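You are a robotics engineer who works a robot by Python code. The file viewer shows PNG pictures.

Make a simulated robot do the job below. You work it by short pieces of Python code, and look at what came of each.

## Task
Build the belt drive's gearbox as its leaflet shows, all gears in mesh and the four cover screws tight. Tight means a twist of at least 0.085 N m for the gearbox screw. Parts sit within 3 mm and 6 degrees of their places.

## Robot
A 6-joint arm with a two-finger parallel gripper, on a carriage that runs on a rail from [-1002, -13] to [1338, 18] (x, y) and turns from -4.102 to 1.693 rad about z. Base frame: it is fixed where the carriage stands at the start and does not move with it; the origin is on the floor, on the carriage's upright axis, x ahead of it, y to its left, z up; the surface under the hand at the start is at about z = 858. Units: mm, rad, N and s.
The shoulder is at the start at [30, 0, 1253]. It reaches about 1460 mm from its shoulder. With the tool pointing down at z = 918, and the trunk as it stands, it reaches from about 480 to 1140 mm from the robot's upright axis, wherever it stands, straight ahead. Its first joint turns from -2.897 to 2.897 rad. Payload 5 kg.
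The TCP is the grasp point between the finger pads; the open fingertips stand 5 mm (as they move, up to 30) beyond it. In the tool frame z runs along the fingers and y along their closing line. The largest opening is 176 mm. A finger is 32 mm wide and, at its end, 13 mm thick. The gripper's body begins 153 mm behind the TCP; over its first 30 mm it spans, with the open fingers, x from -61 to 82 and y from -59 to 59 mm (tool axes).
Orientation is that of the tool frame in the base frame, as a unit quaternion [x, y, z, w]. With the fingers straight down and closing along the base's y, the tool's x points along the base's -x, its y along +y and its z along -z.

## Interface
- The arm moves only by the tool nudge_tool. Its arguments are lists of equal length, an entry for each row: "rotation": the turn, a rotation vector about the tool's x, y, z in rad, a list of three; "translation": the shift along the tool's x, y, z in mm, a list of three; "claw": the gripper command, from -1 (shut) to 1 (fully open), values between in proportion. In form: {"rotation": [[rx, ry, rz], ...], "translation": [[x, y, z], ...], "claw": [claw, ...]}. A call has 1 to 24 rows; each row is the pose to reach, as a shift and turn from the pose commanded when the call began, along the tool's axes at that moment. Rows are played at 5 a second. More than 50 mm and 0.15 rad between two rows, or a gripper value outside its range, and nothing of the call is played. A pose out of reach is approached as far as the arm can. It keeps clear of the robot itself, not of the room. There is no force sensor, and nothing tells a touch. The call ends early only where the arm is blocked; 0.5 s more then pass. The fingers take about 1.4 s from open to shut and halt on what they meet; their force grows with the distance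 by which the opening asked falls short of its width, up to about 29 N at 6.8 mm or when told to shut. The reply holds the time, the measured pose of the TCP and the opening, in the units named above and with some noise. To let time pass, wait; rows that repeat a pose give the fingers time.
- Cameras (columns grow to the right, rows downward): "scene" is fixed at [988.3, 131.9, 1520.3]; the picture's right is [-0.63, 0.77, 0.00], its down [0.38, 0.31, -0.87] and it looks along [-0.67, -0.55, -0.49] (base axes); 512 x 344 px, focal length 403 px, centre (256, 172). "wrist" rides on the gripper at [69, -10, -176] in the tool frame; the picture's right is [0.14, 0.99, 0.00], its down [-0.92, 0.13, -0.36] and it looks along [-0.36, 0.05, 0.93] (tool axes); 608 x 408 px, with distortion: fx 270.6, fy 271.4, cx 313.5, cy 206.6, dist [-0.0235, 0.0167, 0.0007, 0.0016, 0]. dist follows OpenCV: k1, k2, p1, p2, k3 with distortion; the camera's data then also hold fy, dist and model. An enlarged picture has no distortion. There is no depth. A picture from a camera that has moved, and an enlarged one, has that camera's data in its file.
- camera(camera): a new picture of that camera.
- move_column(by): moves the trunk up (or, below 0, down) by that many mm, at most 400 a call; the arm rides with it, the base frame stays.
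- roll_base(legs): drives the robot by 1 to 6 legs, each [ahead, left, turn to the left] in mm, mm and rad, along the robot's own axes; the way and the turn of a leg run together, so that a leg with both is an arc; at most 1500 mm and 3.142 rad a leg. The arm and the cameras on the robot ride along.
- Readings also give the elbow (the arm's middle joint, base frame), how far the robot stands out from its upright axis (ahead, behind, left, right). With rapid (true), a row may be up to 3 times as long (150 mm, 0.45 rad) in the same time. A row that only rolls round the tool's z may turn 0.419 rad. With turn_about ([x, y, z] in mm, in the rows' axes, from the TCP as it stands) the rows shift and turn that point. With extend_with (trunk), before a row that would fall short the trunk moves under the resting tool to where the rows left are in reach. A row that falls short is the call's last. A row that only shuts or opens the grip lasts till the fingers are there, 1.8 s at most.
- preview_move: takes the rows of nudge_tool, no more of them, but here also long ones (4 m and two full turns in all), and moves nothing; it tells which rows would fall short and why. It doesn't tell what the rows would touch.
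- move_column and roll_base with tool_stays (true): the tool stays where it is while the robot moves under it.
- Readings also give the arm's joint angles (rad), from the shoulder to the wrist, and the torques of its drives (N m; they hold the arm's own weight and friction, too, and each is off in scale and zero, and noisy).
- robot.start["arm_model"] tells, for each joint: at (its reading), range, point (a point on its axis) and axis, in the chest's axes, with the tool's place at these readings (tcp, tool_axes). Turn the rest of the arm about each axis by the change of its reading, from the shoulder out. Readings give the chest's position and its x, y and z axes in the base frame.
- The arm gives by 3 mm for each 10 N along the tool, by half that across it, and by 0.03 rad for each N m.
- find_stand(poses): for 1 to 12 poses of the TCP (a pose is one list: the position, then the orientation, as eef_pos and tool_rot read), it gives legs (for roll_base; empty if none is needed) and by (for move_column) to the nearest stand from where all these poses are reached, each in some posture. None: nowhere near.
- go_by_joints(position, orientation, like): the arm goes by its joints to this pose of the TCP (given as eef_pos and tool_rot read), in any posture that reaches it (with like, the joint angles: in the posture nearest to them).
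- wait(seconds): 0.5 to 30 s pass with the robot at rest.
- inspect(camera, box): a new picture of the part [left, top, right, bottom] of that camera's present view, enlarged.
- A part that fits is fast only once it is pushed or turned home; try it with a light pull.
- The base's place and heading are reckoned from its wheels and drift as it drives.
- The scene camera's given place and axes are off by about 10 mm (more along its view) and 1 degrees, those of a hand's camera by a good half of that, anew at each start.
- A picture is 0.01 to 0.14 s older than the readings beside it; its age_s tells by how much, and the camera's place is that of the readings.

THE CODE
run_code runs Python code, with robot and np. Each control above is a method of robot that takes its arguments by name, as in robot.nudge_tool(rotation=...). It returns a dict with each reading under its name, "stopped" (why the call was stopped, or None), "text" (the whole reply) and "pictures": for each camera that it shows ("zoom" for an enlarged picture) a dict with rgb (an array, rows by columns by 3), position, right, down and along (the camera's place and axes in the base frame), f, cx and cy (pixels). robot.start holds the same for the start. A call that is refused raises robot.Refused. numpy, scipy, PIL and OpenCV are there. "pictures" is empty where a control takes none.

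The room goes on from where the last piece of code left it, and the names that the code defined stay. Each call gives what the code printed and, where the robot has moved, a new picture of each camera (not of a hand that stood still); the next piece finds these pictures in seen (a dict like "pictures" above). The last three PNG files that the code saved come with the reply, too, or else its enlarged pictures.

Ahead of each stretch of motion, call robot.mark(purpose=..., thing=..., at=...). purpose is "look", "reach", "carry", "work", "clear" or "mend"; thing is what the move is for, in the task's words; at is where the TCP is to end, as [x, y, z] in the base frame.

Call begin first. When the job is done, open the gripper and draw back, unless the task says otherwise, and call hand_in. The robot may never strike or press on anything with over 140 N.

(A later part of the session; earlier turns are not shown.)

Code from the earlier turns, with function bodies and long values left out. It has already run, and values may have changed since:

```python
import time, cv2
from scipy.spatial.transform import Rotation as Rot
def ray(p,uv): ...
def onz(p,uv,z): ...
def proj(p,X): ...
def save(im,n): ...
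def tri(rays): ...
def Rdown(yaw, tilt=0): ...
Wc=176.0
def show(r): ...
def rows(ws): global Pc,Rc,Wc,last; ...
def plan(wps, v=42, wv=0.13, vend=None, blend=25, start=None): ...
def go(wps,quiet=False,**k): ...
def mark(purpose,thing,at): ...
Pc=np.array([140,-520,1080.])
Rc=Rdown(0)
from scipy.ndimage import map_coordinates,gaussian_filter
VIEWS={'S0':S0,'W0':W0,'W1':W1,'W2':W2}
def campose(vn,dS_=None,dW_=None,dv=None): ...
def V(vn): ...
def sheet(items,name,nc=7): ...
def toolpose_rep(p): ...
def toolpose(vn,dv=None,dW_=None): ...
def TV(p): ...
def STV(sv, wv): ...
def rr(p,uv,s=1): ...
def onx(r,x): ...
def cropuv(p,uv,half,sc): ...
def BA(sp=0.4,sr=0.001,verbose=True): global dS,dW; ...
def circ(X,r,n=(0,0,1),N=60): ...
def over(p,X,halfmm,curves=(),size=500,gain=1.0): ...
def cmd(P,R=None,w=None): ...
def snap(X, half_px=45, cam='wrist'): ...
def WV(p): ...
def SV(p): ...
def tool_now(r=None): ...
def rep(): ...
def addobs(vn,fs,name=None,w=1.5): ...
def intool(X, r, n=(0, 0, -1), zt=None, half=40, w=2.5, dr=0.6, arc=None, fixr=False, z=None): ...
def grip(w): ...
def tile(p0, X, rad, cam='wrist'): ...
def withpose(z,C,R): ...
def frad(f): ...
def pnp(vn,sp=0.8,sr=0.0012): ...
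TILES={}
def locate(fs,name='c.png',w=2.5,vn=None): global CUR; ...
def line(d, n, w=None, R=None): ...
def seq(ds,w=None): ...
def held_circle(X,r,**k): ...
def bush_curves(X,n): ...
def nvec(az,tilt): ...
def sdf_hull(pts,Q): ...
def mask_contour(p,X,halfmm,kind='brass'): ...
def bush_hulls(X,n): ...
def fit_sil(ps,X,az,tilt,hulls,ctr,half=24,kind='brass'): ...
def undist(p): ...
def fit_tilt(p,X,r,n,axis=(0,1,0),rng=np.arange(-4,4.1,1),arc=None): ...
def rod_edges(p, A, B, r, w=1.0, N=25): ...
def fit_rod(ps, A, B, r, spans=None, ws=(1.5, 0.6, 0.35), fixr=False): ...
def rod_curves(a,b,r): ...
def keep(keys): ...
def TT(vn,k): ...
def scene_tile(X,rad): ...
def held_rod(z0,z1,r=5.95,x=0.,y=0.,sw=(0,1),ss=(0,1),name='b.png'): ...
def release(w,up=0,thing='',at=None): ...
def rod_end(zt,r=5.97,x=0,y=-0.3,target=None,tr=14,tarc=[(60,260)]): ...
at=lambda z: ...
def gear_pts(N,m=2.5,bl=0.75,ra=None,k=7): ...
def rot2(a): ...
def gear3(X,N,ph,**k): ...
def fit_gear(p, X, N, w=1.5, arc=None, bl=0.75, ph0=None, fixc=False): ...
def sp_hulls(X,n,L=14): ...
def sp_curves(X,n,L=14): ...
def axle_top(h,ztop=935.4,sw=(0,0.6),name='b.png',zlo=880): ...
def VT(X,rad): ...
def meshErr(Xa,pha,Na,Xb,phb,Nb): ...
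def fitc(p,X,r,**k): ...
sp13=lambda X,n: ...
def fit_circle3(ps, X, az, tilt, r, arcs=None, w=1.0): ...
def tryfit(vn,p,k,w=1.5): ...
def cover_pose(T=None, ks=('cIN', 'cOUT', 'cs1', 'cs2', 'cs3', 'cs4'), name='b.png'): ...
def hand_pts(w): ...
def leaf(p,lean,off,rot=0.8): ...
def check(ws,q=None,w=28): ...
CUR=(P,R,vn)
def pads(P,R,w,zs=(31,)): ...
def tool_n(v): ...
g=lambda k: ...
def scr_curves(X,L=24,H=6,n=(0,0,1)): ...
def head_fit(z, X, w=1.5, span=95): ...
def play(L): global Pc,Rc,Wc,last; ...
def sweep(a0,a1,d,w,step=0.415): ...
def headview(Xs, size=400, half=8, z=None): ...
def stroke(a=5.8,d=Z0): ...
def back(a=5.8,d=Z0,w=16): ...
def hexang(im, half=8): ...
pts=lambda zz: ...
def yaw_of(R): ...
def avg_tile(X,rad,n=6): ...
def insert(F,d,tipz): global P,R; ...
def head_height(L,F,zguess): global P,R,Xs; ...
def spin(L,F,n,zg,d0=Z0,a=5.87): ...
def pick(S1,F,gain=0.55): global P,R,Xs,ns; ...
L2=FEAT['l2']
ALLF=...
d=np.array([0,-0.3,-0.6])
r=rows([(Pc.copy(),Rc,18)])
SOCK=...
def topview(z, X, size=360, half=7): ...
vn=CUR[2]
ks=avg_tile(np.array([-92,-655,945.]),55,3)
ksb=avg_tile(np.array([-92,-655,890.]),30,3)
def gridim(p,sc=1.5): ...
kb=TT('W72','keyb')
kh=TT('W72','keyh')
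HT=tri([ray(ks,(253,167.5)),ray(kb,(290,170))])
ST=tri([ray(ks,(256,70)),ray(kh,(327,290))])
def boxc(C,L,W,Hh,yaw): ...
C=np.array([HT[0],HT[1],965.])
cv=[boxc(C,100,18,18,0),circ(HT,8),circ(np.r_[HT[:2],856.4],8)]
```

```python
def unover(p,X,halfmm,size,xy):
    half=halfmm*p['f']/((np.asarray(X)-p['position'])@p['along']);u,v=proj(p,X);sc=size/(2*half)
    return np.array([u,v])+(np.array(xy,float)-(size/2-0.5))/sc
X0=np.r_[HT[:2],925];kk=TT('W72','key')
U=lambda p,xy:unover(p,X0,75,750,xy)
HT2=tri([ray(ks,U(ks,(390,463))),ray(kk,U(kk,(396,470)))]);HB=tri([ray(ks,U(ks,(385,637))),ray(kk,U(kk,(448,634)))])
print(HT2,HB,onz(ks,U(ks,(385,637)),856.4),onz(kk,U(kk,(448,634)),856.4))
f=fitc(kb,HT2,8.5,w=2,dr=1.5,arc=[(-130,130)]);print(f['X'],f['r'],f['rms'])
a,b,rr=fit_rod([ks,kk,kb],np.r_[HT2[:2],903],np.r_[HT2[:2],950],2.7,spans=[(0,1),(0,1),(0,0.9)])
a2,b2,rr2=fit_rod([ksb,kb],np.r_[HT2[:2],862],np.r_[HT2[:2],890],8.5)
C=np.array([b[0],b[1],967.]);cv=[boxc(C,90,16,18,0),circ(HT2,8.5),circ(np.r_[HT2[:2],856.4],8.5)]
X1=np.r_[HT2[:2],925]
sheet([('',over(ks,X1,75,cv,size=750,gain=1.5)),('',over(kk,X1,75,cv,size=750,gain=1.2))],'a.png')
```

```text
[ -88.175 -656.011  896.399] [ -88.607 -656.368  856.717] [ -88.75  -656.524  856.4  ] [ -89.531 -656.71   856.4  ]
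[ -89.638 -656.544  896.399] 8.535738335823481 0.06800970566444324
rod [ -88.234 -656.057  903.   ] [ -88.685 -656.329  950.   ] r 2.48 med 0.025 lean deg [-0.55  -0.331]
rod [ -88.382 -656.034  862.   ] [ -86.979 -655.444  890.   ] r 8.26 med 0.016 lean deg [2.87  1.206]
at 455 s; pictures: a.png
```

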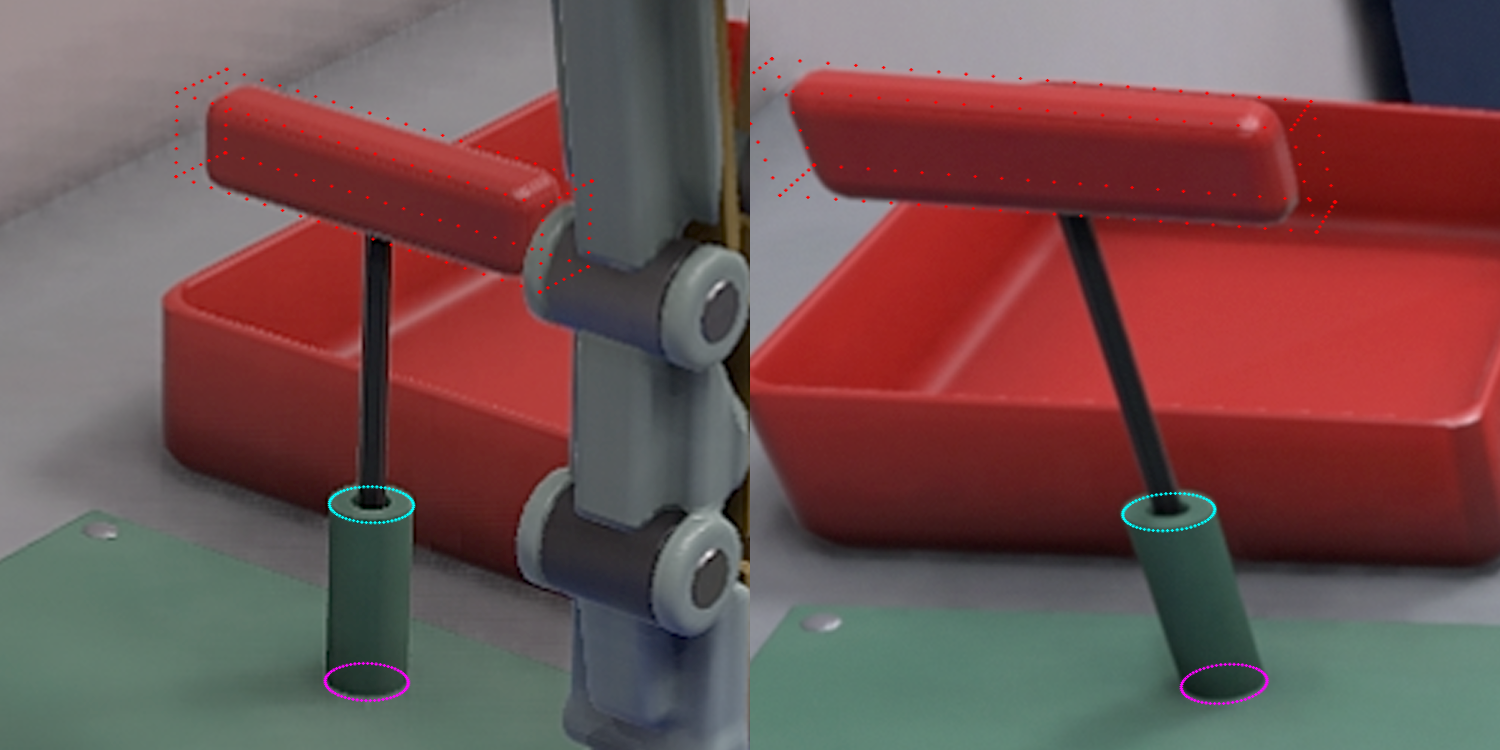

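```python
KC=np.array([-88.6,-656.3,966.]);RK=Rdown(-270+0.6,0);print((RK*Rc.inv()).as_rotvec());OFF=np.array([0.0,-0.7,1.2])
way=[(Pc+[-2,-3,45],Rc,22),cmd([KC[0]+12,KC[1]+16,1032],RK,36),cmd([KC[0],KC[1],1012],RK,36)]
ws=plan(way,blend=25,vend=7);check(ws,w=36)
mark('reach','hex key',[KC[0],KC[1],984])
r=go(way,blend=25,vend=7)
ALLF=['CA1','CA2','rv1','rv2','rv3','rvA','rvC','rvD','rvE','rvF','hold',('bA',[(0,359)]),('bB',[(0,359)])]
P,R=locate(ALLF)
z=VT(KC+[0,0,9],50);keep({'keytop':(KC+[0,0,9],50)});keep({k:(X,10) for k,X in SOCK.items()})
save(over(z,KC+[0,0,9],55,[boxc(KC,80,16,18,0.6)],size=1000,gain=1.2),'b.png')
ks=avg_tile(np.array([-88.4,-656,955.]),30,3);save(over(ks,np.array([-88.4,-656,960.]),50,[boxc(KC,80,16,18,0.6)],size=1000,gain=1.5),'a.png')
```

```text
[0.    0.    0.016]
rows 9 joint margin 0.064 max step 0.08 end [ 1.885  0.412  0.     1.856 -0.     0.874  2.816] lowest [955, 979, 986, 990, 995, 998, 995, 985, 980]
t 457.3 pos [ -87.  -656.  1012.7] err [ 1.6 -0.4  1.9] roterr [ 0.003  0.    -0.002] w 35.5 chest [95.5, 1.4, 1033.5] stop None
   q [1.883, 0.41, 0.0, 1.852, 0.002, 0.885, 2.82] tq [4.78, -49.5, 2.38, -22.04, 0.02, -0.02, 0.01]
W138 res {'CA2': [0.1, 1.0], 'rv1': [0.5, 0.7], 'rv2': [-0.4, -0.6], 'rvD': [-0.3, -1.9], 'hold': [0.3, -0.0], 'bB': [-0.1, -0.2]}
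  tool [ -87.597 -655.156 1013.526] off [1.003 0.444 2.726] rot off [ 4.395 -3.432 -5.686] rep-diff [0.948 0.137 0.346]
at 457 s; pictures: scene, wrist, c.png, b.png, a.png
```

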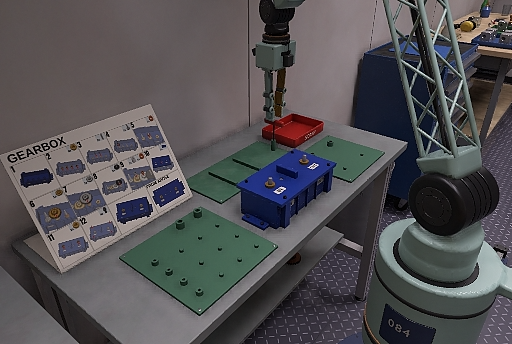

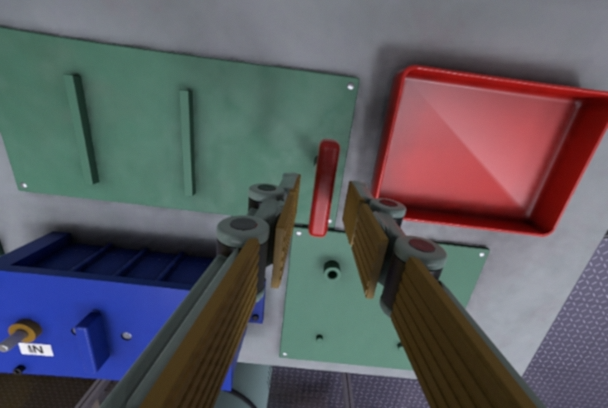

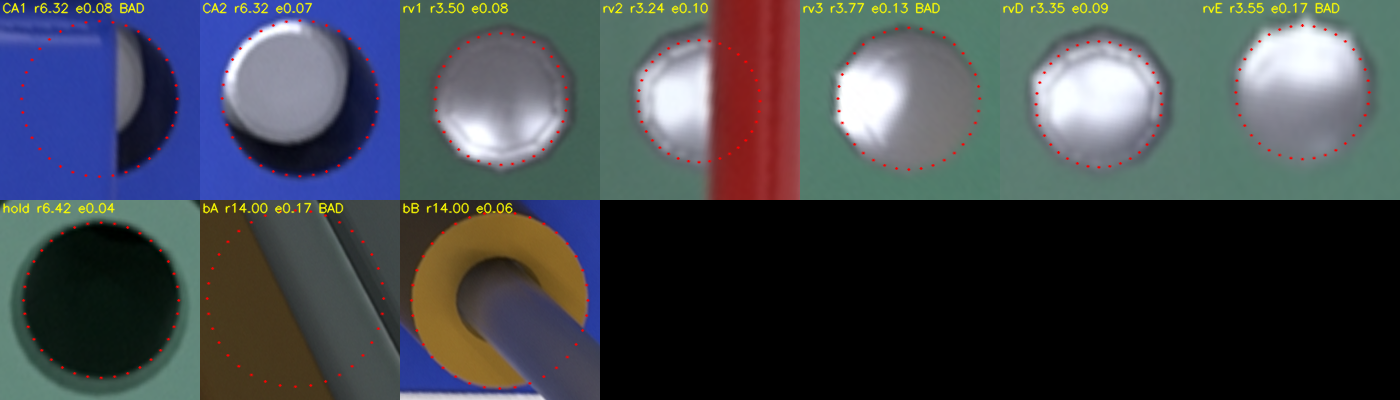

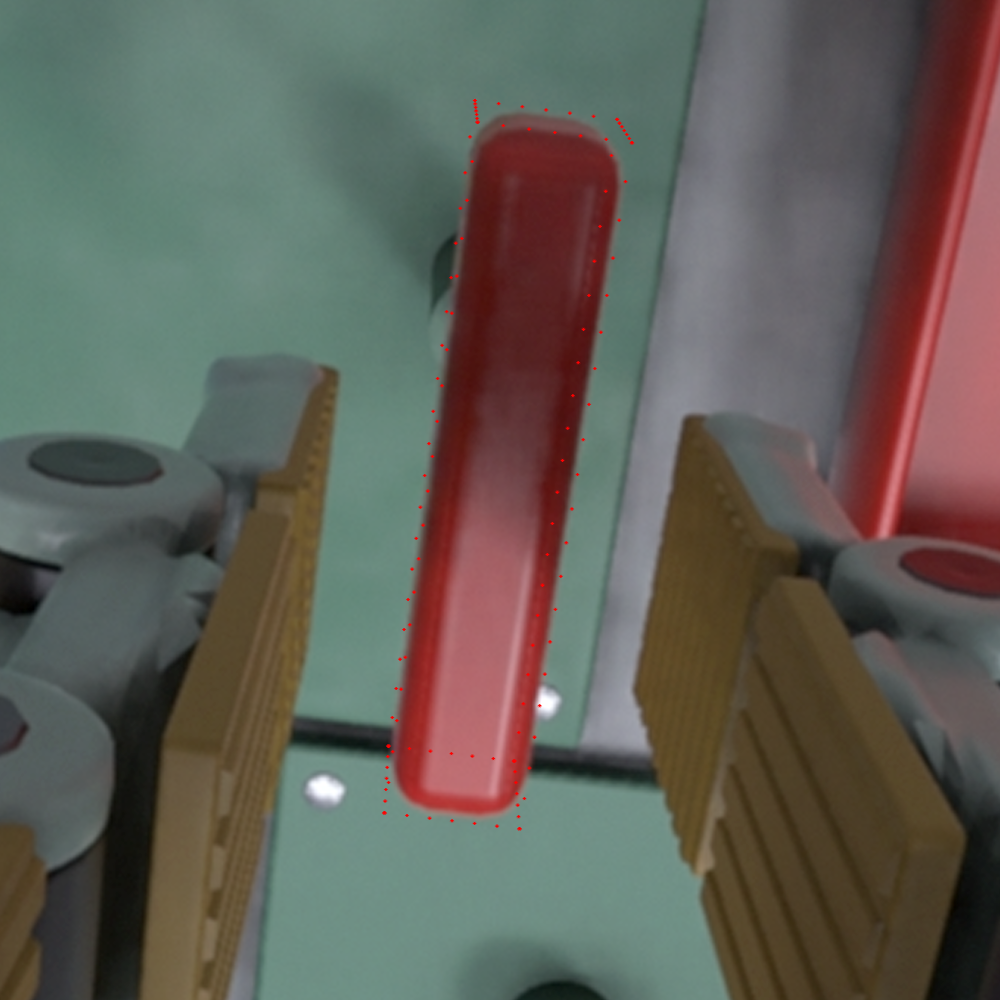

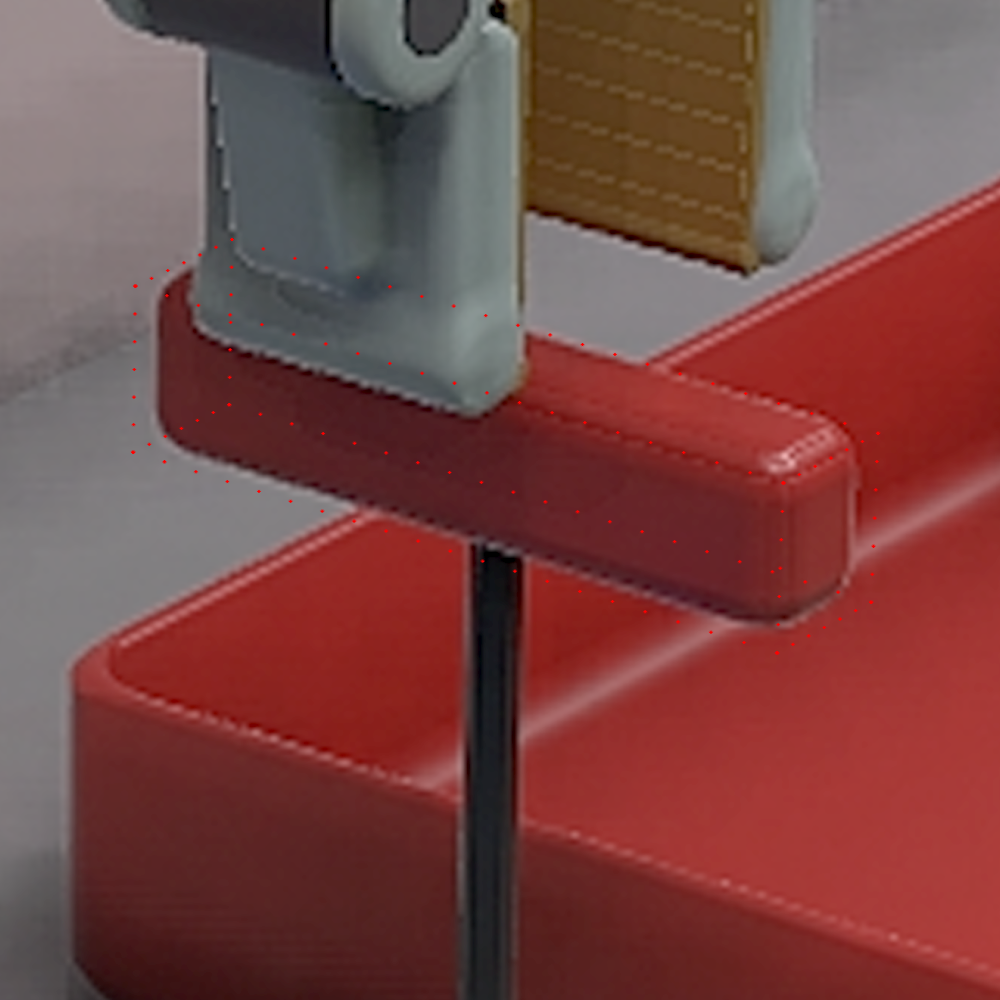

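```python
d=np.array([-0.4,-0.5,984-1.5-Pc[2]])
r=rows(seq([d*[0.7,0.7,0.2],d*[1,1,0.55],d*[1,1,0.85],d],w=26));show(r)
FK=['CA2','rv1','rvD','hold','rvE',('bB',[(0,359)])]
P,R=locate(FK,name=None);print('handle centre in tool',R.inv().apply(KC-P))
z=VT(KC+[0,0,9],50);save(over(z,KC+[0,0,9],55,[boxc(KC,80,16,18,0.6)],size=1000,gain=1.2),'b.png')
```

```text
t 458.4 pos [ -87.5 -655.   983.6] err [1.5 1.1 1.1] roterr [ 0.001  0.001 -0.001] w 25.8 chest [95.4, 1.3, 1033.4] stop None
   q [1.881, 0.436, 0.0, 1.88, -0.002, 0.827, 2.819] tq [5.12, -51.82, 2.72, -21.84, 0.07, -0.02, 0.01]
W139 res {'CA2': [-0.0, 0.0], 'rv1': [0.0, -0.1], 'hold': [-0.1, -0.1]}
  tool [ -88.331 -655.673  984.613] off [0.669 0.427 2.113] rot off [ 2.646  0.024 -1.146] rep-diff [-0.136  1.744  0.111]
handle centre in tool [ 0.674  0.275 18.612]
at 458 s; pictures: scene, wrist, b.png
```

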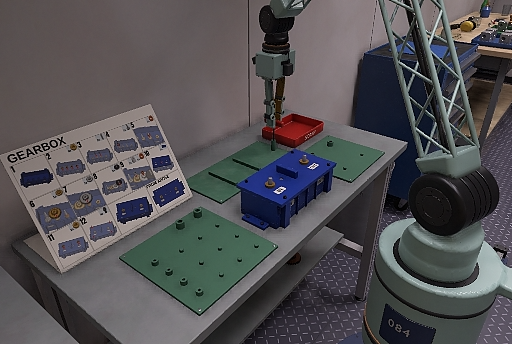

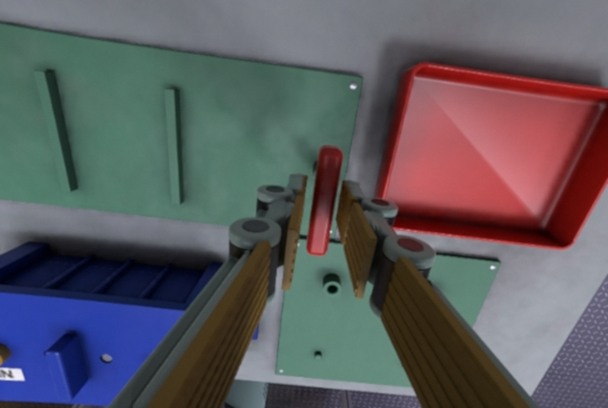

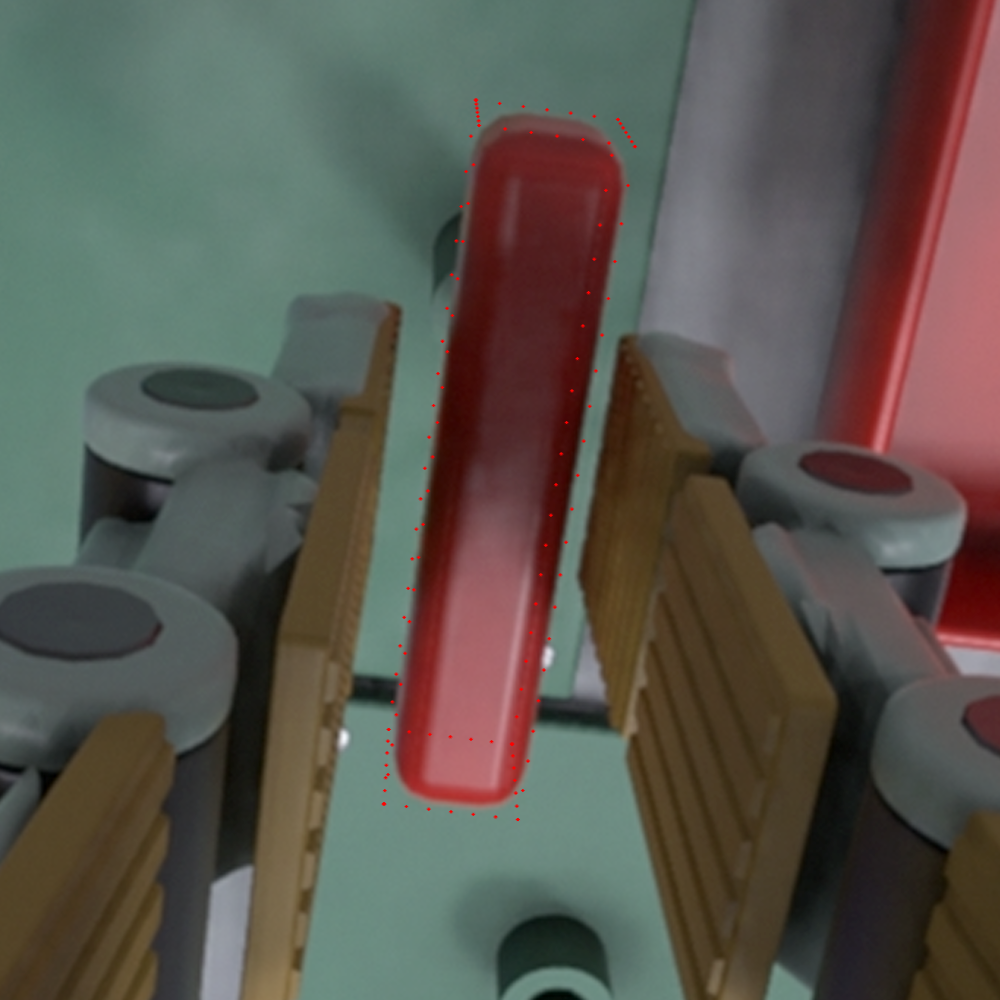

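```python
r=rows([(Pc+[0,-0.35,0],Rc,Wc)]+[(Pc+[0,-0.35,0],Rc,0)]);show(r)
P,R=locate(FK,name=None);print('handle centre in tool',R.inv().apply(KC-P));PK=(Pc.copy(),Rc,P.copy(),R)
ks1=avg_tile(np.array([-88.4,-656,925.]),30,6);KV=[(ks1,P.copy(),R)]
def profile(p,A,B,half=5,n=201,m=60):
    # brightness across a rod, averaged along it; offsets in mm, positive to the picture's right
    ax=(B-A)/np.linalg.norm(B-A);v=(A+B)/2-p['position'];e=np.cross(v,ax);e/=np.linalg.norm(e)
    if e@p['right']<0: e=-e
    t=np.linspace(-half,half,n);Q=A+np.linspace(0,1,m)[:,None,None]*(B-A)+t[None,:,None]*e
    uv=(proj(p,Q)-0.5).astype(np.float32);return t,cv2.remap(p['rgb'].astype(np.float32),uv[...,0],uv[...,1],cv2.INTER_CUBIC).mean(0),np.degrees(np.arctan2(-v[1],-v[0]))
A=np.array([-88.23,-656.06,903]);B=np.array([-88.5,-656.22,930])
for nm,p in(('scene',ks1),('scene0',ksb),('W72',kb),('W72h',kh)):
    a_,b_=(A,B) if nm!='W72h' else (np.array([-88.6,-656.25,937]),np.array([-88.68,-656.33,950]))
    if nm=='scene0': b_=A+(B-A)*0.7
    t,pr,az=profile(p,a_,b_,half=4,n=33);print(nm,'view az',round(az,1));print(' R',pr[:,0].round().astype(int));print(' G',pr[:,1].round().astype(int))
sheet([('',over(kb,np.array([-88.3,-656.1,905]),16,[],size=700,gain=2.5)),('',over(ks1,np.array([-88.3,-656.1,905]),16,[],size=700,gain=2.5))],'b.png')
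```

```text
t 459.3 pos [ -87.2 -656.4  986.1] err [1.8  0.05 3.6 ] roterr [-0.     0.003 -0.001] w 16.1 chest [95.4, 1.4, 1033.5] stop None
   q [1.88, 0.435, 0.0, 1.878, -0.002, 0.829, 2.82] tq [5.19, -50.21, 2.85, -21.63, 0.19, -0.13, 0.02]
W140 res {'CA2': [0.1, 0.1], 'rv1': [-0.1, -0.1], 'hold': [-0.1, 0.3]}
  tool [ -87.767 -656.644  986.023] off [ 1.233 -0.194  3.523] rot off [ 1.773  0.236 -1.194] rep-diff [-0.524 -0.153 -0.304]
handle centre in tool [-0.316  0.826 20.024]
scene view az 36.5
 R [53 55 56 50 37 26 18 11  7  8 11 12 12 12 12 12 11 10 10 13 18 20 20 24 36 51 60 63 64 66 68 69 69]
 G [17 25 32 32 27 20 15 11  8  9 12 13 13 13 13 13 12 10 10 12 16 16 13 12 17 24 25 21 16 15 15 15 15]
scene0 view az 36.5
 R [65 61 59 59 61 56 44 32 20 12  7  6 10 12 12 11 11 11 10  9 10 15 21 24 24 28 40 54 64 67 68 69 71]
 G [14 14 16 23 32 36 31 24 17 10  6  7 10 12 12 12 12 12 11  9  9 13 17 18 14 13 17 24 26 23 18 15 15]
W72 view az 21.2
 R [127 128 127 125 117  93  54  27  22  21  21  19  15  13  15  17  17  17  17  17  17  17  16  18  28  38  50  80 111 126 131 132 132]
 G [31 31 31 32 37 37 26 19 21 22 22 20 16 15 17 19 19 19 19 19 19 19 17 18 25 31 32 39 43 36 32 32 32]
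W72h view az 21.2
 R [167 167 166 164 153 124  80  44  30  27  27  24  19  16  17  19  19  19  19  19  19  19  18  20  30  44  67 106 144 165 172 174 175]
 G [40 40 40 43 48 45 32 22 22 26 26 25 20 17 19 21 21 20 21 20 20 20 18 19 25 30 34 44 52 49 44 42 42]
at 459 s; pictures: scene, wrist, b.png
```

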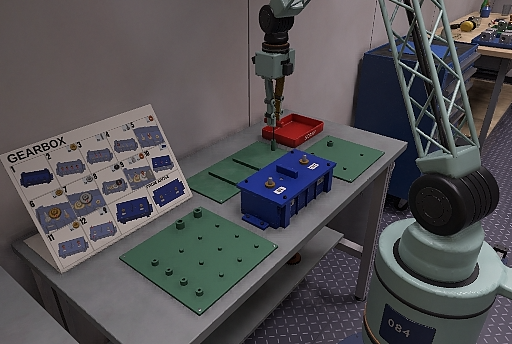

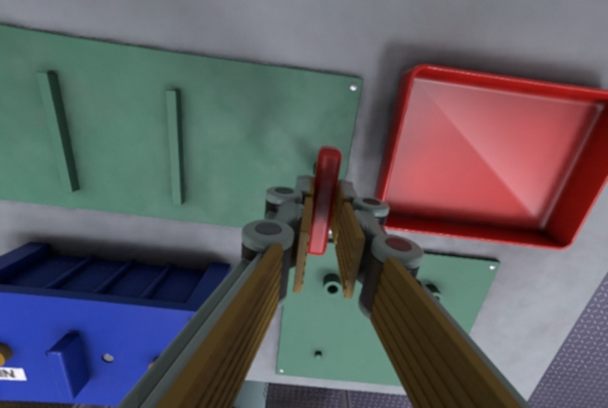

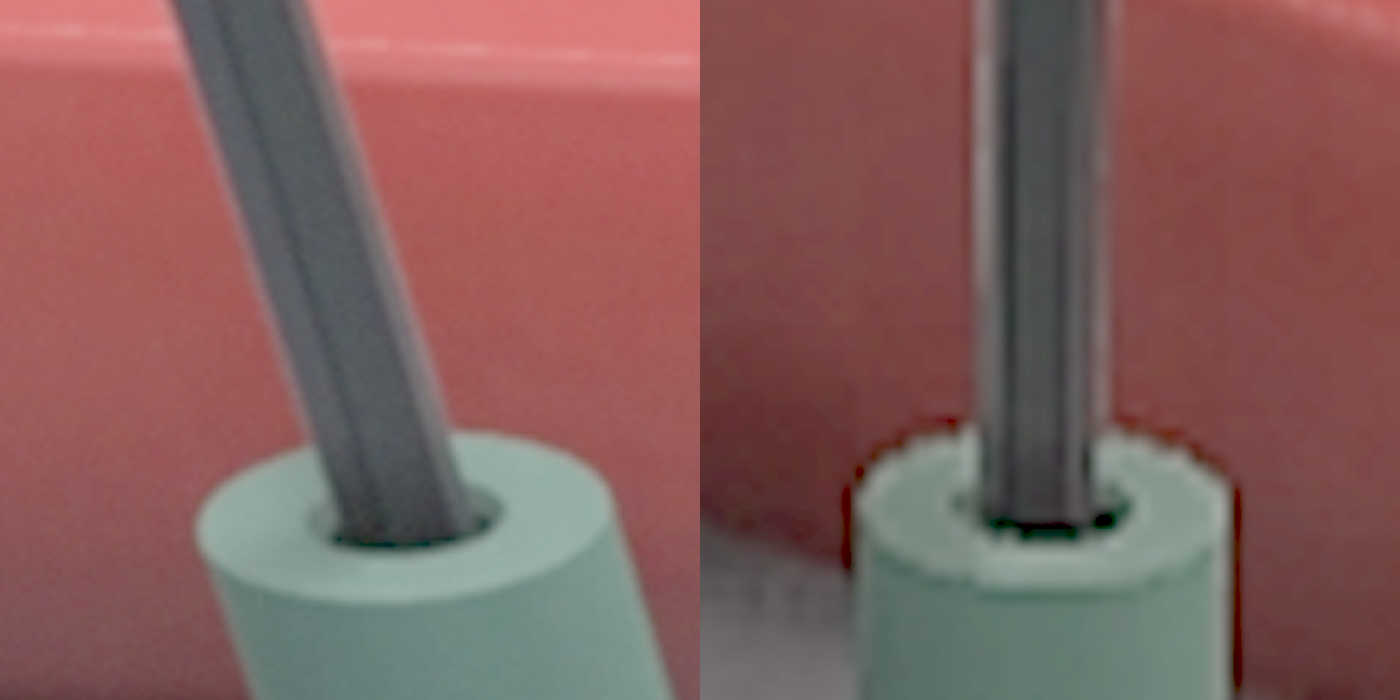

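```python
keep({k:(X,10) for k,X in SOCK.items()})
SA={'s1':5,'s3':59,'s4':28,'s2':38}
def hexov(im,a,half=7,dz=(0,0),r=2.9):
    im=im.copy();n=im.shape[0];s=n/(2*half)
    for k in range(6):
        t=np.radians(a+60*k);p0=np.array([np.cos(t),-np.sin(t)])
        q0=n/2+s*(p0*r+[dz[0],-dz[1]]);q1=n/2+s*(p0*(r+1.2)+[dz[0],-dz[1]])
        cv2.line(im,tuple(int(x*16) for x in q0),tuple(int(x*16) for x in q1),(255,0,0),1,cv2.LINE_AA,4)
    return im
it=[]
for (vn,k) in TILES:
    if k in SOCK:
        z=TT(vn,k);v_=SOCK[k]-z['position'];dz=-0.3*v_[:2]/abs(v_[2])
        it.append((k+' '+vn,hexov(topview(z,SOCK[k]),SA[k],dz=dz)))
for k in('s1','s3'):
    z=avg_tile(SOCK[k],10,6);v_=SOCK[k]-z['position'];it.append((k+' scene',hexov(topview(z,SOCK[k]),SA[k],dz=-0.3*v_[:2]/abs(v_[2]))))
sheet(it,'a.png',nc=4)
```

```text
at 459 s; pictures: a.png
```

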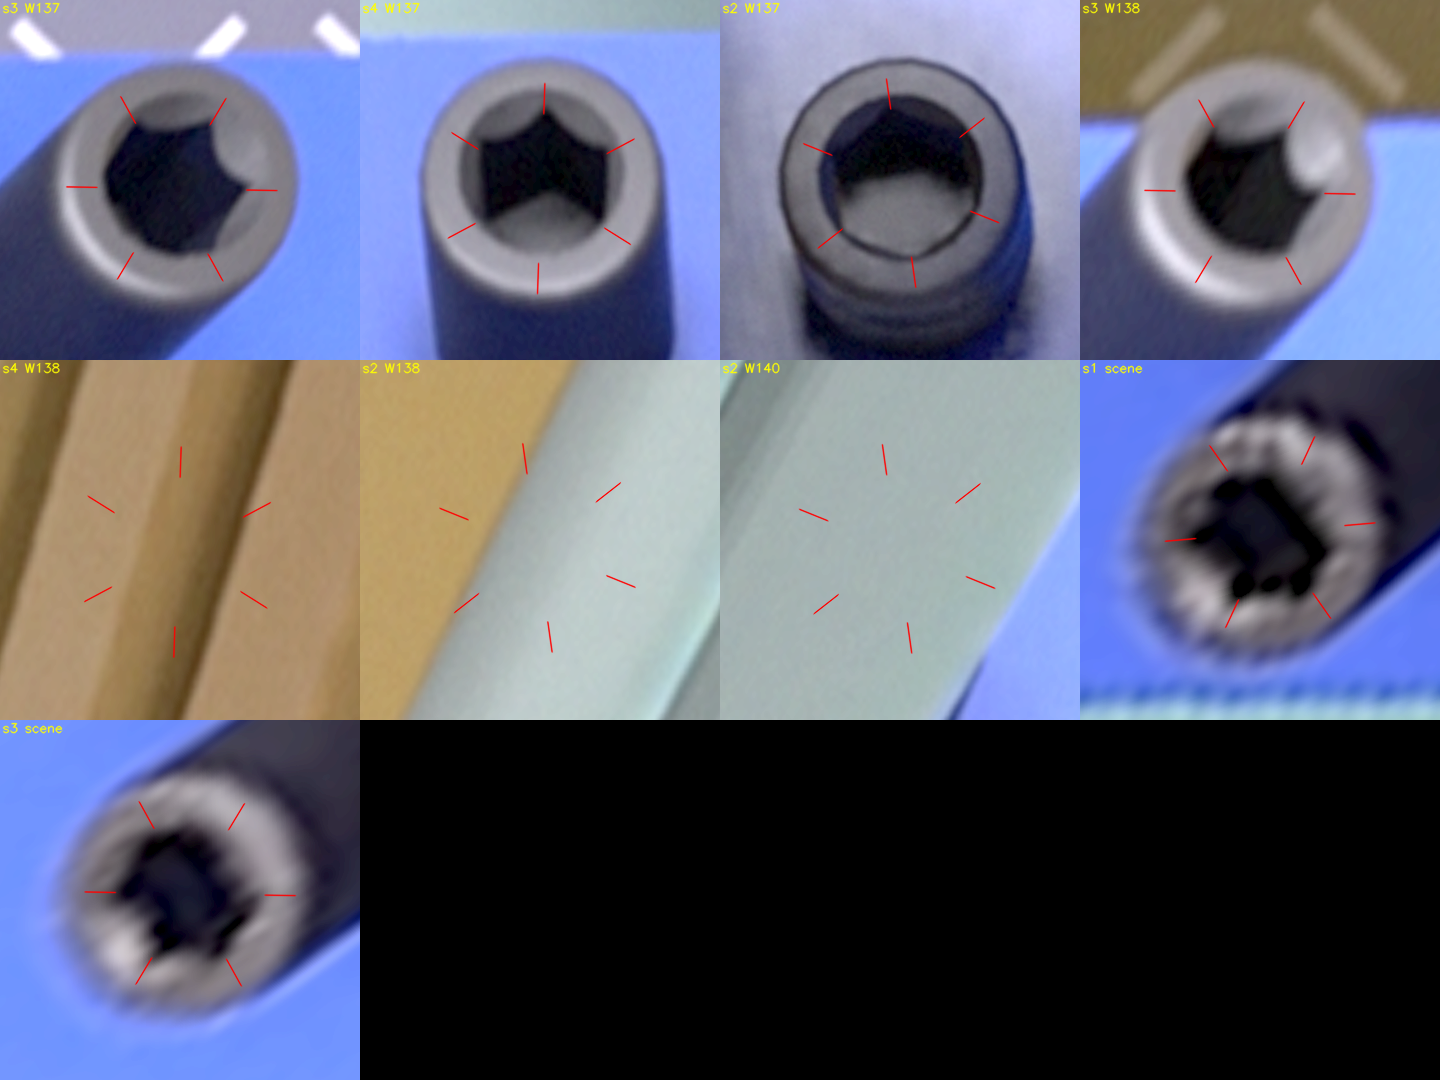

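```python
SA['s1']=2.5;SA['s3']=59.5
mark('carry','hex key',np.r_[SOCK['s1'][:2],1070])
r=go([(Pc+[0,0,62],Rc,0)],vend=12)
FK=['CA1','CA2','rv1','rvD','hold','rvE','rv3',('bB',[(0,359)]),('bA',[(0,359)])]
P,R=locate(FK)
KT=np.array([-0.3,0,129.6]);T=P+R.apply(KT)
ks2=avg_tile(T+[0,0,30],35,6);KV=[(ks2,P.copy(),R)]
def key_curves(P,R,KT):
    T=P+R.apply(KT);n=-R.apply([0,0,1]);return [circ(T,2.5,n,24),np.array([T+n*t for t in np.arange(0,100,4)])]
sheet([('',over(ks2,T+[0,0,4],12,key_curves(P,R,KT),size=700,gain=2)),('',over(ks2,T+[0,0,45],60,key_curves(P,R,KT),size=700,gain=2))],'b.png')
kh_=VT(np.array([-88.3,-656.1,896.4]),15);keep({'holder':(np.array([-88.3,-656.1,896.4]),15)})
```

```text
t 460.5 pos [ -90.2 -655.3 1047.5] err [-1.2   1.15  3.  ] roterr [-0.     0.003 -0.001] w 16.1 chest [95.4, 1.4, 1033.5] stop None
   q [1.885, 0.382, 0.0, 1.815, -0.002, 0.942, 2.817] tq [5.16, -48.19, 2.68, -22.93, 0.12, -0.21, -0.02]
W141 res {'CA2': [-0.5, -0.2], 'rv1': [0.3, -0.2], 'hold': [-0.2, -0.5], 'bB': [-0.9, -0.1], 'rv3': [0.7, 0.6]}
  tool [ -90.364 -655.632 1047.199] off [-1.364  0.818  2.699] rot off [ 0.853  2.651 -0.638] rep-diff [-0.122  0.802  0.34 ]
at 461 s; pictures: scene, wrist, c.png, b.png
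```

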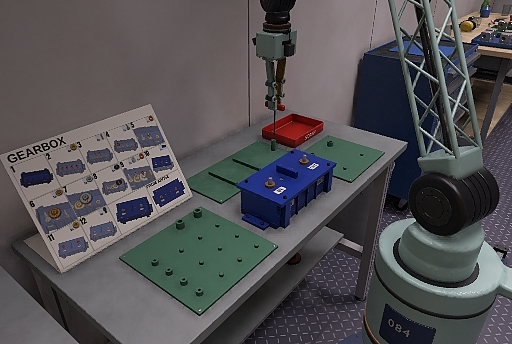

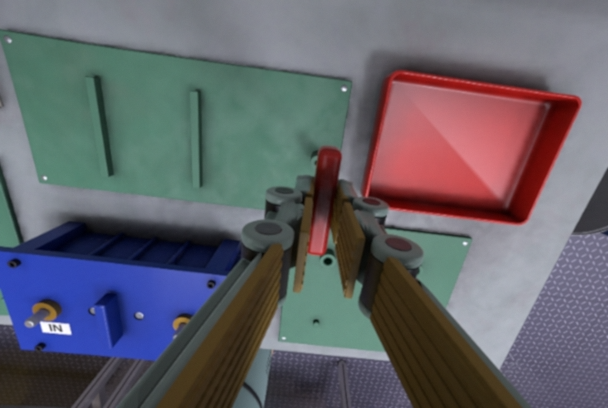

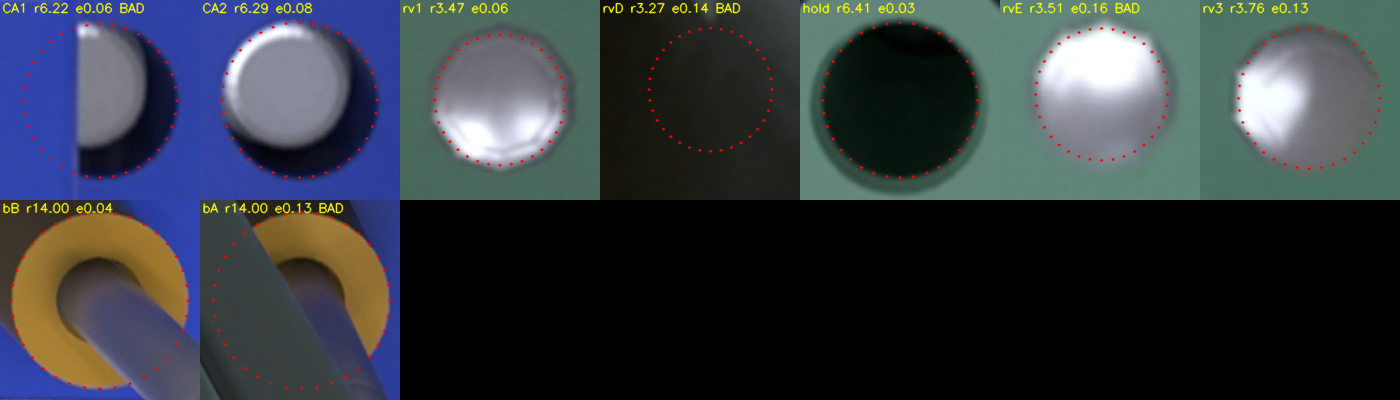

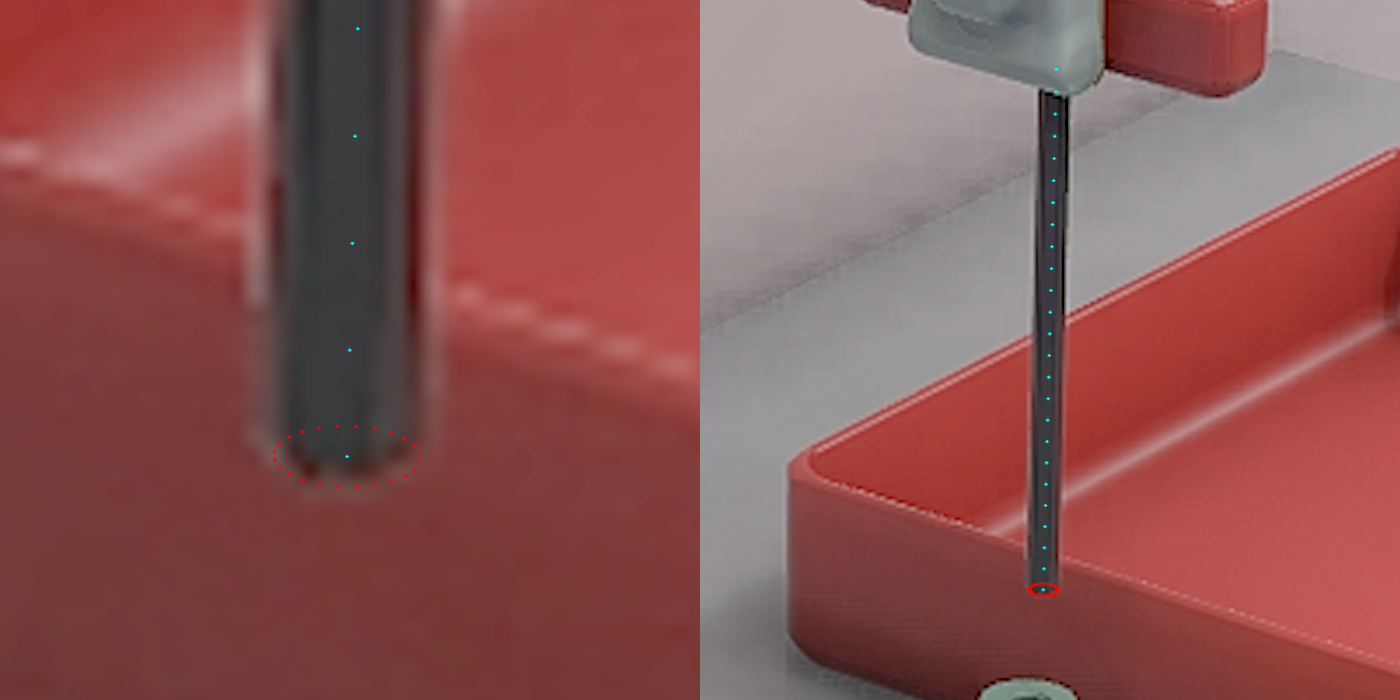

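```python
def side_off(p,T,n,s0=1.5,s1=12):
    # offset of the dark shaft's middle from the model axis, to the picture's right, and its width
    t,pr,az=profile(p,T+n*s0,T+n*s1,half=5,n=201);g=np.gradient(gaussian_filter(pr**0.6,(3,0)),axis=0).sum(1)
    def pk(m,s):
        i=np.argmax(np.where(m,g*s,-9));y0,y1,y2=g[i-1:i+2]*s;return t[i]+0.05*0.5*(y0-y2)/(y0-2*y1+y2)
    a=pk((t<-0.8)&(t>-4.5),-1);b=pk((t>0.8)&(t<4.5),1);return (a+b)/2,b-a,az
print(side_off(ks2,T,-R.apply([0,0,1])),side_off(ks2,T,-R.apply([0,0,1]),70,90))
z1=tile(withpose(VIEWS[CUR[2]],*campose(CUR[2])),SOCK['s1'],8);ims=[]
if z1 is not None:
    z1=withpose(z1,*campose(CUR[2]));v_=SOCK['s1']-z1['position'];ims=[('s1',hexov(topview(z1,SOCK['s1'],size=500),SA['s1'],dz=-0.3*v_[:2]/abs(v_[2])))]
S=SOCK['s1'];RH=Rdown(SA['s1']-150,0);OFF=np.array([0.5,-0.5,1.5]);PH=S+[0,0,5]-RH.apply(KT)
way=[(Pc+[10,5,40],Rdown(-260,0),0),cmd(PH+[-30,-14,20],Rdown(-158,0),0),cmd(PH+[0,0,12],RH,0),cmd(PH,RH,0)]
ws=plan(way,vend=5,blend=20,wv=0.145);mm=check(ws,w=16)
for P_,R_,_ in ws: print((P_+R_.apply(KT)).round(0),end='')
r=go(way,vend=5,blend=20,wv=0.145)
ALLF=['CA1','CA2','k1','k2','k3','k4','rv1','rv2','rv3','rvA','rvB','rvC','rvD','rvE','rvF','hold',('bA',[(0,359)]),('bB',[(0,359)])]
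P,R=locate(ALLF);T=P+R.apply(KT)
zs=avg_tile(S+[0,0,10],15,6);print('tip',T,'socket',S,'side',side_off(zs,T,-R.apply([0,0,1])))
sheet(ims+[('',over(zs,S+[0,0,3],11,key_curves(P,R,KT)+[circ(S,4.8)],size=500,gain=2))],'b.png')
```

```text
(np.float64(-0.21555385483370615), np.float64(5.331732318439753), np.float64(36.40024888720878)) (np.float64(-0.24444961617700733), np.float64(5.298689136933536), np.float64(36.40734753937082))
rows 18 joint margin 0.253 max step 0.11 end [ 1.328  0.119  0.     2.141 -0.     0.882  1.247] lowest [1031, 1052, 1055, 1056, 1056, 1057, 1058, 1059, 1060, 1061, 1062, 1063, 1064, 1065, 1062, 1059, 1052, 1045]
[ -85. -654.  932.][ -74. -649.  954.][ -50. -638.  956.][ -26. -626.  957.][  -3. -615.  958.][  21. -604.  959.][  45. -592.  960.][  69. -581.  961.][  93. -570.  962.][ 117. -559.  963.][ 141. -547.  963.][ 166. -536.  964.][ 190. -525.  965.][ 212. -514.  966.][ 230. -506.  963.][ 243. -500.  960.][ 249. -497.  953.][ 249. -497.  946.]t 464.5 pos [ 249.  -497.9 1076.8] err [ 0.197 -0.811  0.7  ] roterr [ 0.002 -0.001  0.   ] w 16.1 chest [95.4, 1.3, 1033.5] stop None
   q [1.323, 0.119, 0.0, 2.135, -0.002, 0.888, 1.25] tq [4.77, -31.95, 2.65, -22.38, 0.1, -0.11, 0.05]
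W142 res {'CA1': [-0.3, 0.4], 'CA2': [-1.6, 0.1], 'rv3': [0.7, -0.3], 'rvA': [0.8, -0.7], 'rvB': [1.6, 0.9], 'rvF': [-0.8, -1.5], 'bA': [-0.5, 0.7], 'bB': [-0.0, -0.1]}
  tool [ 249.27  -497.8   1077.964] off [ 0.467 -0.711  1.864] rot off [ 0.6    2.562 -0.237] rep-diff [-0.025  1.256  0.299]
code176:3: RuntimeWarning: invalid value encountered in power
  t,pr,az=profile(p,T+n*s0,T+n*s1,half=5,n=201);g=np.gradient(gaussian_filter(pr**0.6,(3,0)),axis=0).sum(1)
tip [ 248.685 -497.883  948.365] socket [ 249.05 -497.75  943.  ] side (np.float64(nan), np.float64(nan), np.float64(40.807090555307404))
at 465 s; pictures: scene, wrist, c.png, b.png
```

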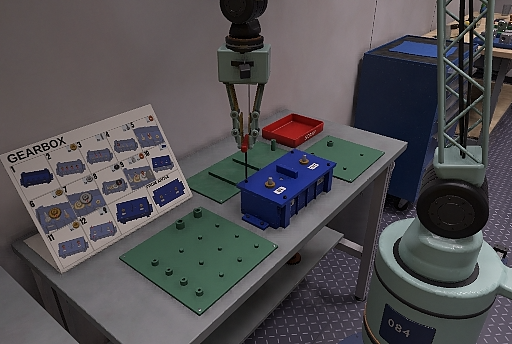

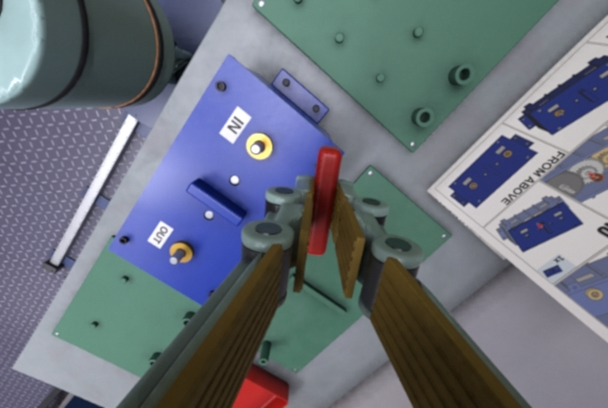

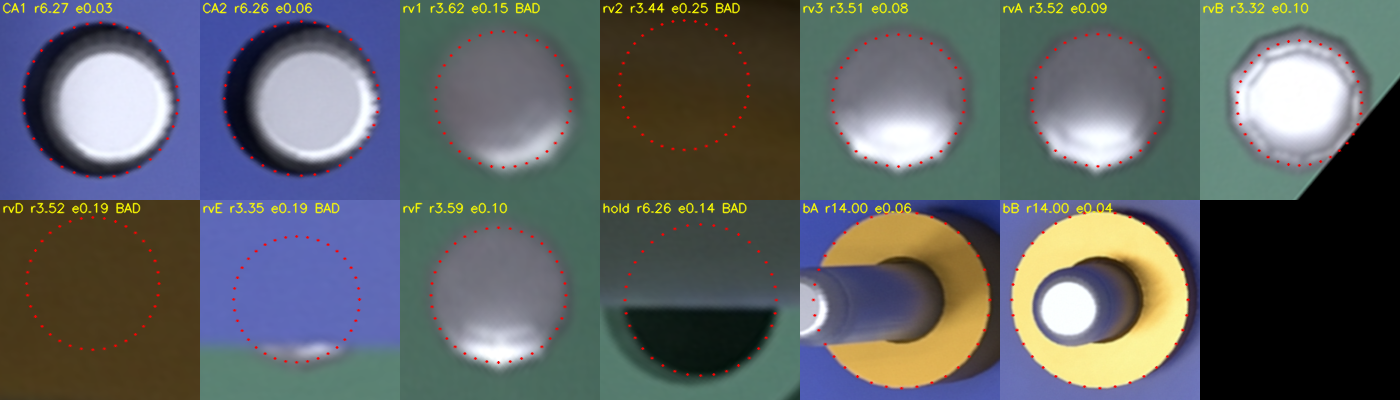

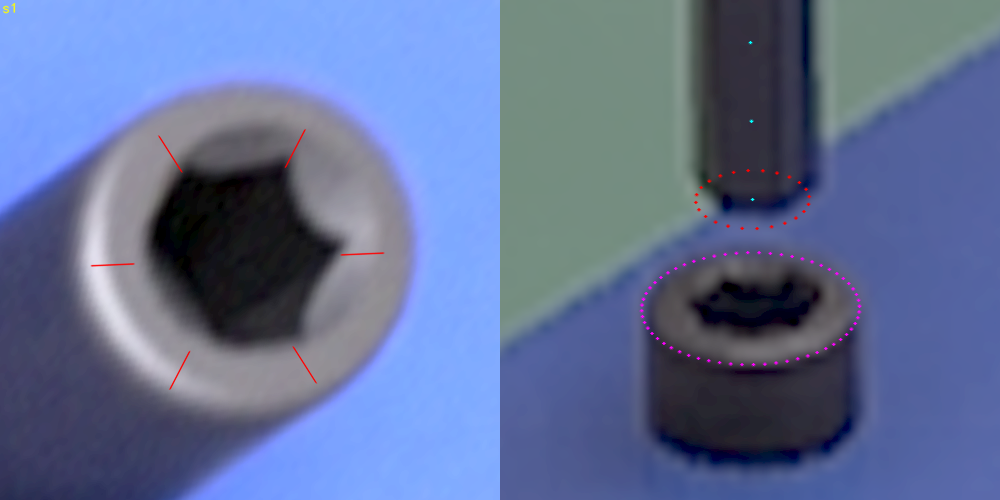

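```python
def side_off(p,T,n,s0=2,s1=12):
    t,pr,az=profile(p,T+n*s0,T+n*s1,half=5,n=201);g=np.gradient(gaussian_filter(np.clip(pr,1,255)**0.8,(3,0)),axis=0).sum(1)
    def pk(m,s):
        i=np.argmax(np.where(m,g*s,-9));y0,y1,y2=g[i-1:i+2]*s;return t[i]+0.05*0.5*(y0-y2)/(y0-2*y1+y2)
    a=pk((t<-0.8)&(t>-4.5),-1);b=pk((t>0.8)&(t<4.5),1);return (a+b)/2,b-a,az
KV.append((zs,P.copy(),R));A_=[];b_=[]
for p,P_,R_ in KV:
    o,wd,az=side_off(p,P_+R_.apply(KT),-R_.apply([0,0,1]));e=np.array([np.cos(np.radians(az+90)),np.sin(np.radians(az+90)),0])
    A_.append(R_.inv().apply(e)[:2]);b_.append(o);print(o,wd,az,A_[-1])
dk=np.linalg.solve(A_,b_);print('tip correction in the tool frame',dk)
# the head's own offset in the same picture
t,pr,az=profile(zs,S-[0,0,4.5],S-[0,0,2.5],half=8,n=321);g=np.gradient(gaussian_filter(np.clip(pr,1,255)**0.8,(3,0)),axis=0).sum(1)
print('head edges',t[np.argmin(np.where(t<0,g,9))],t[np.argmax(np.where(t>0,g,-9))])
print('tip',P+R.apply(KT+np.r_[dk,0]))
```

```text
-0.21409615282900618 5.377690953109413 36.40027311253847 [-0.811  0.585]
0.10936840567737849 5.5696235004812475 40.80712189076611 [-0.145 -0.989]
tip correction in the tool frame [ 0.167 -0.135]
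head edges -4.699999999999999 4.800000000000001
tip [ 248.753 -497.68   948.365]
at 465 s; pictures: none, as the robot has not moved
```

```python
KT=KT+np.r_[dk,0];FS1=['CA1','CA2','rv3','rvA','rvF',('bA',[(0,359)]),('bB',[(0,359)])]
def key_look(k,F,name='b.png'):
    global P,R,T
    S=SOCK[k];P,R=locate(F,name=None);T=P+R.apply(KT);zs=avg_tile(S+[0,0,10],15,4)
    print('  tip',T,'minus socket',T-S,'side',np.round(side_off(zs,T,-R.apply([0,0,1]),7,16),2))
    im=over(zs,S+[0,0,3],11,key_curves(P,R,KT)[1:]+[circ(S,4.8)],size=600,gain=2)
    if name: save(im,name)
    return im
d=np.array([0.1,0,0]);a=-np.radians(1.5)
r=play([(a,d+[0,0,-2],0),(a,d+[0,0,-4.2],0),(a,d+[0,0,-6],0),(a,d+[0,0,-7.7],0)]);show(r)
im=key_look('s1',FS1)
```

```text
t 465.6 pos [ 250.9 -497.6 1070.8] err [ 1.997 -0.511  2.4  ] roterr [-0.001  0.002 -0.001] w 16.1 chest [95.4, 1.4, 1033.5] stop None
   q [1.323, 0.127, 0.0, 2.145, -0.002, 0.871, 1.223] tq [4.4, -31.1, 2.75, -21.69, -0.03, -0.24, 0.0]
W143 res {'CA1': [-0.1, 0.4], 'CA2': [-0.2, -0.7], 'rv3': [0.6, 0.3], 'rvA': [0.4, -0.1], 'rvF': [-0.6, -0.3], 'bA': [0.0, 0.4], 'bB': [0.0, 0.2]}
  tool [ 249.419 -498.17  1070.238] off [ 0.516 -1.081  1.838] rot off [ 1.195  2.325 -0.932] rep-diff [-1.09   0.54  -0.411]
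  tip [ 248.932 -497.978  940.639] minus socket [-0.118 -0.228 -2.361] side [ 0.17  5.55 40.82]
at 466 s; pictures: scene, wrist, b.png
```

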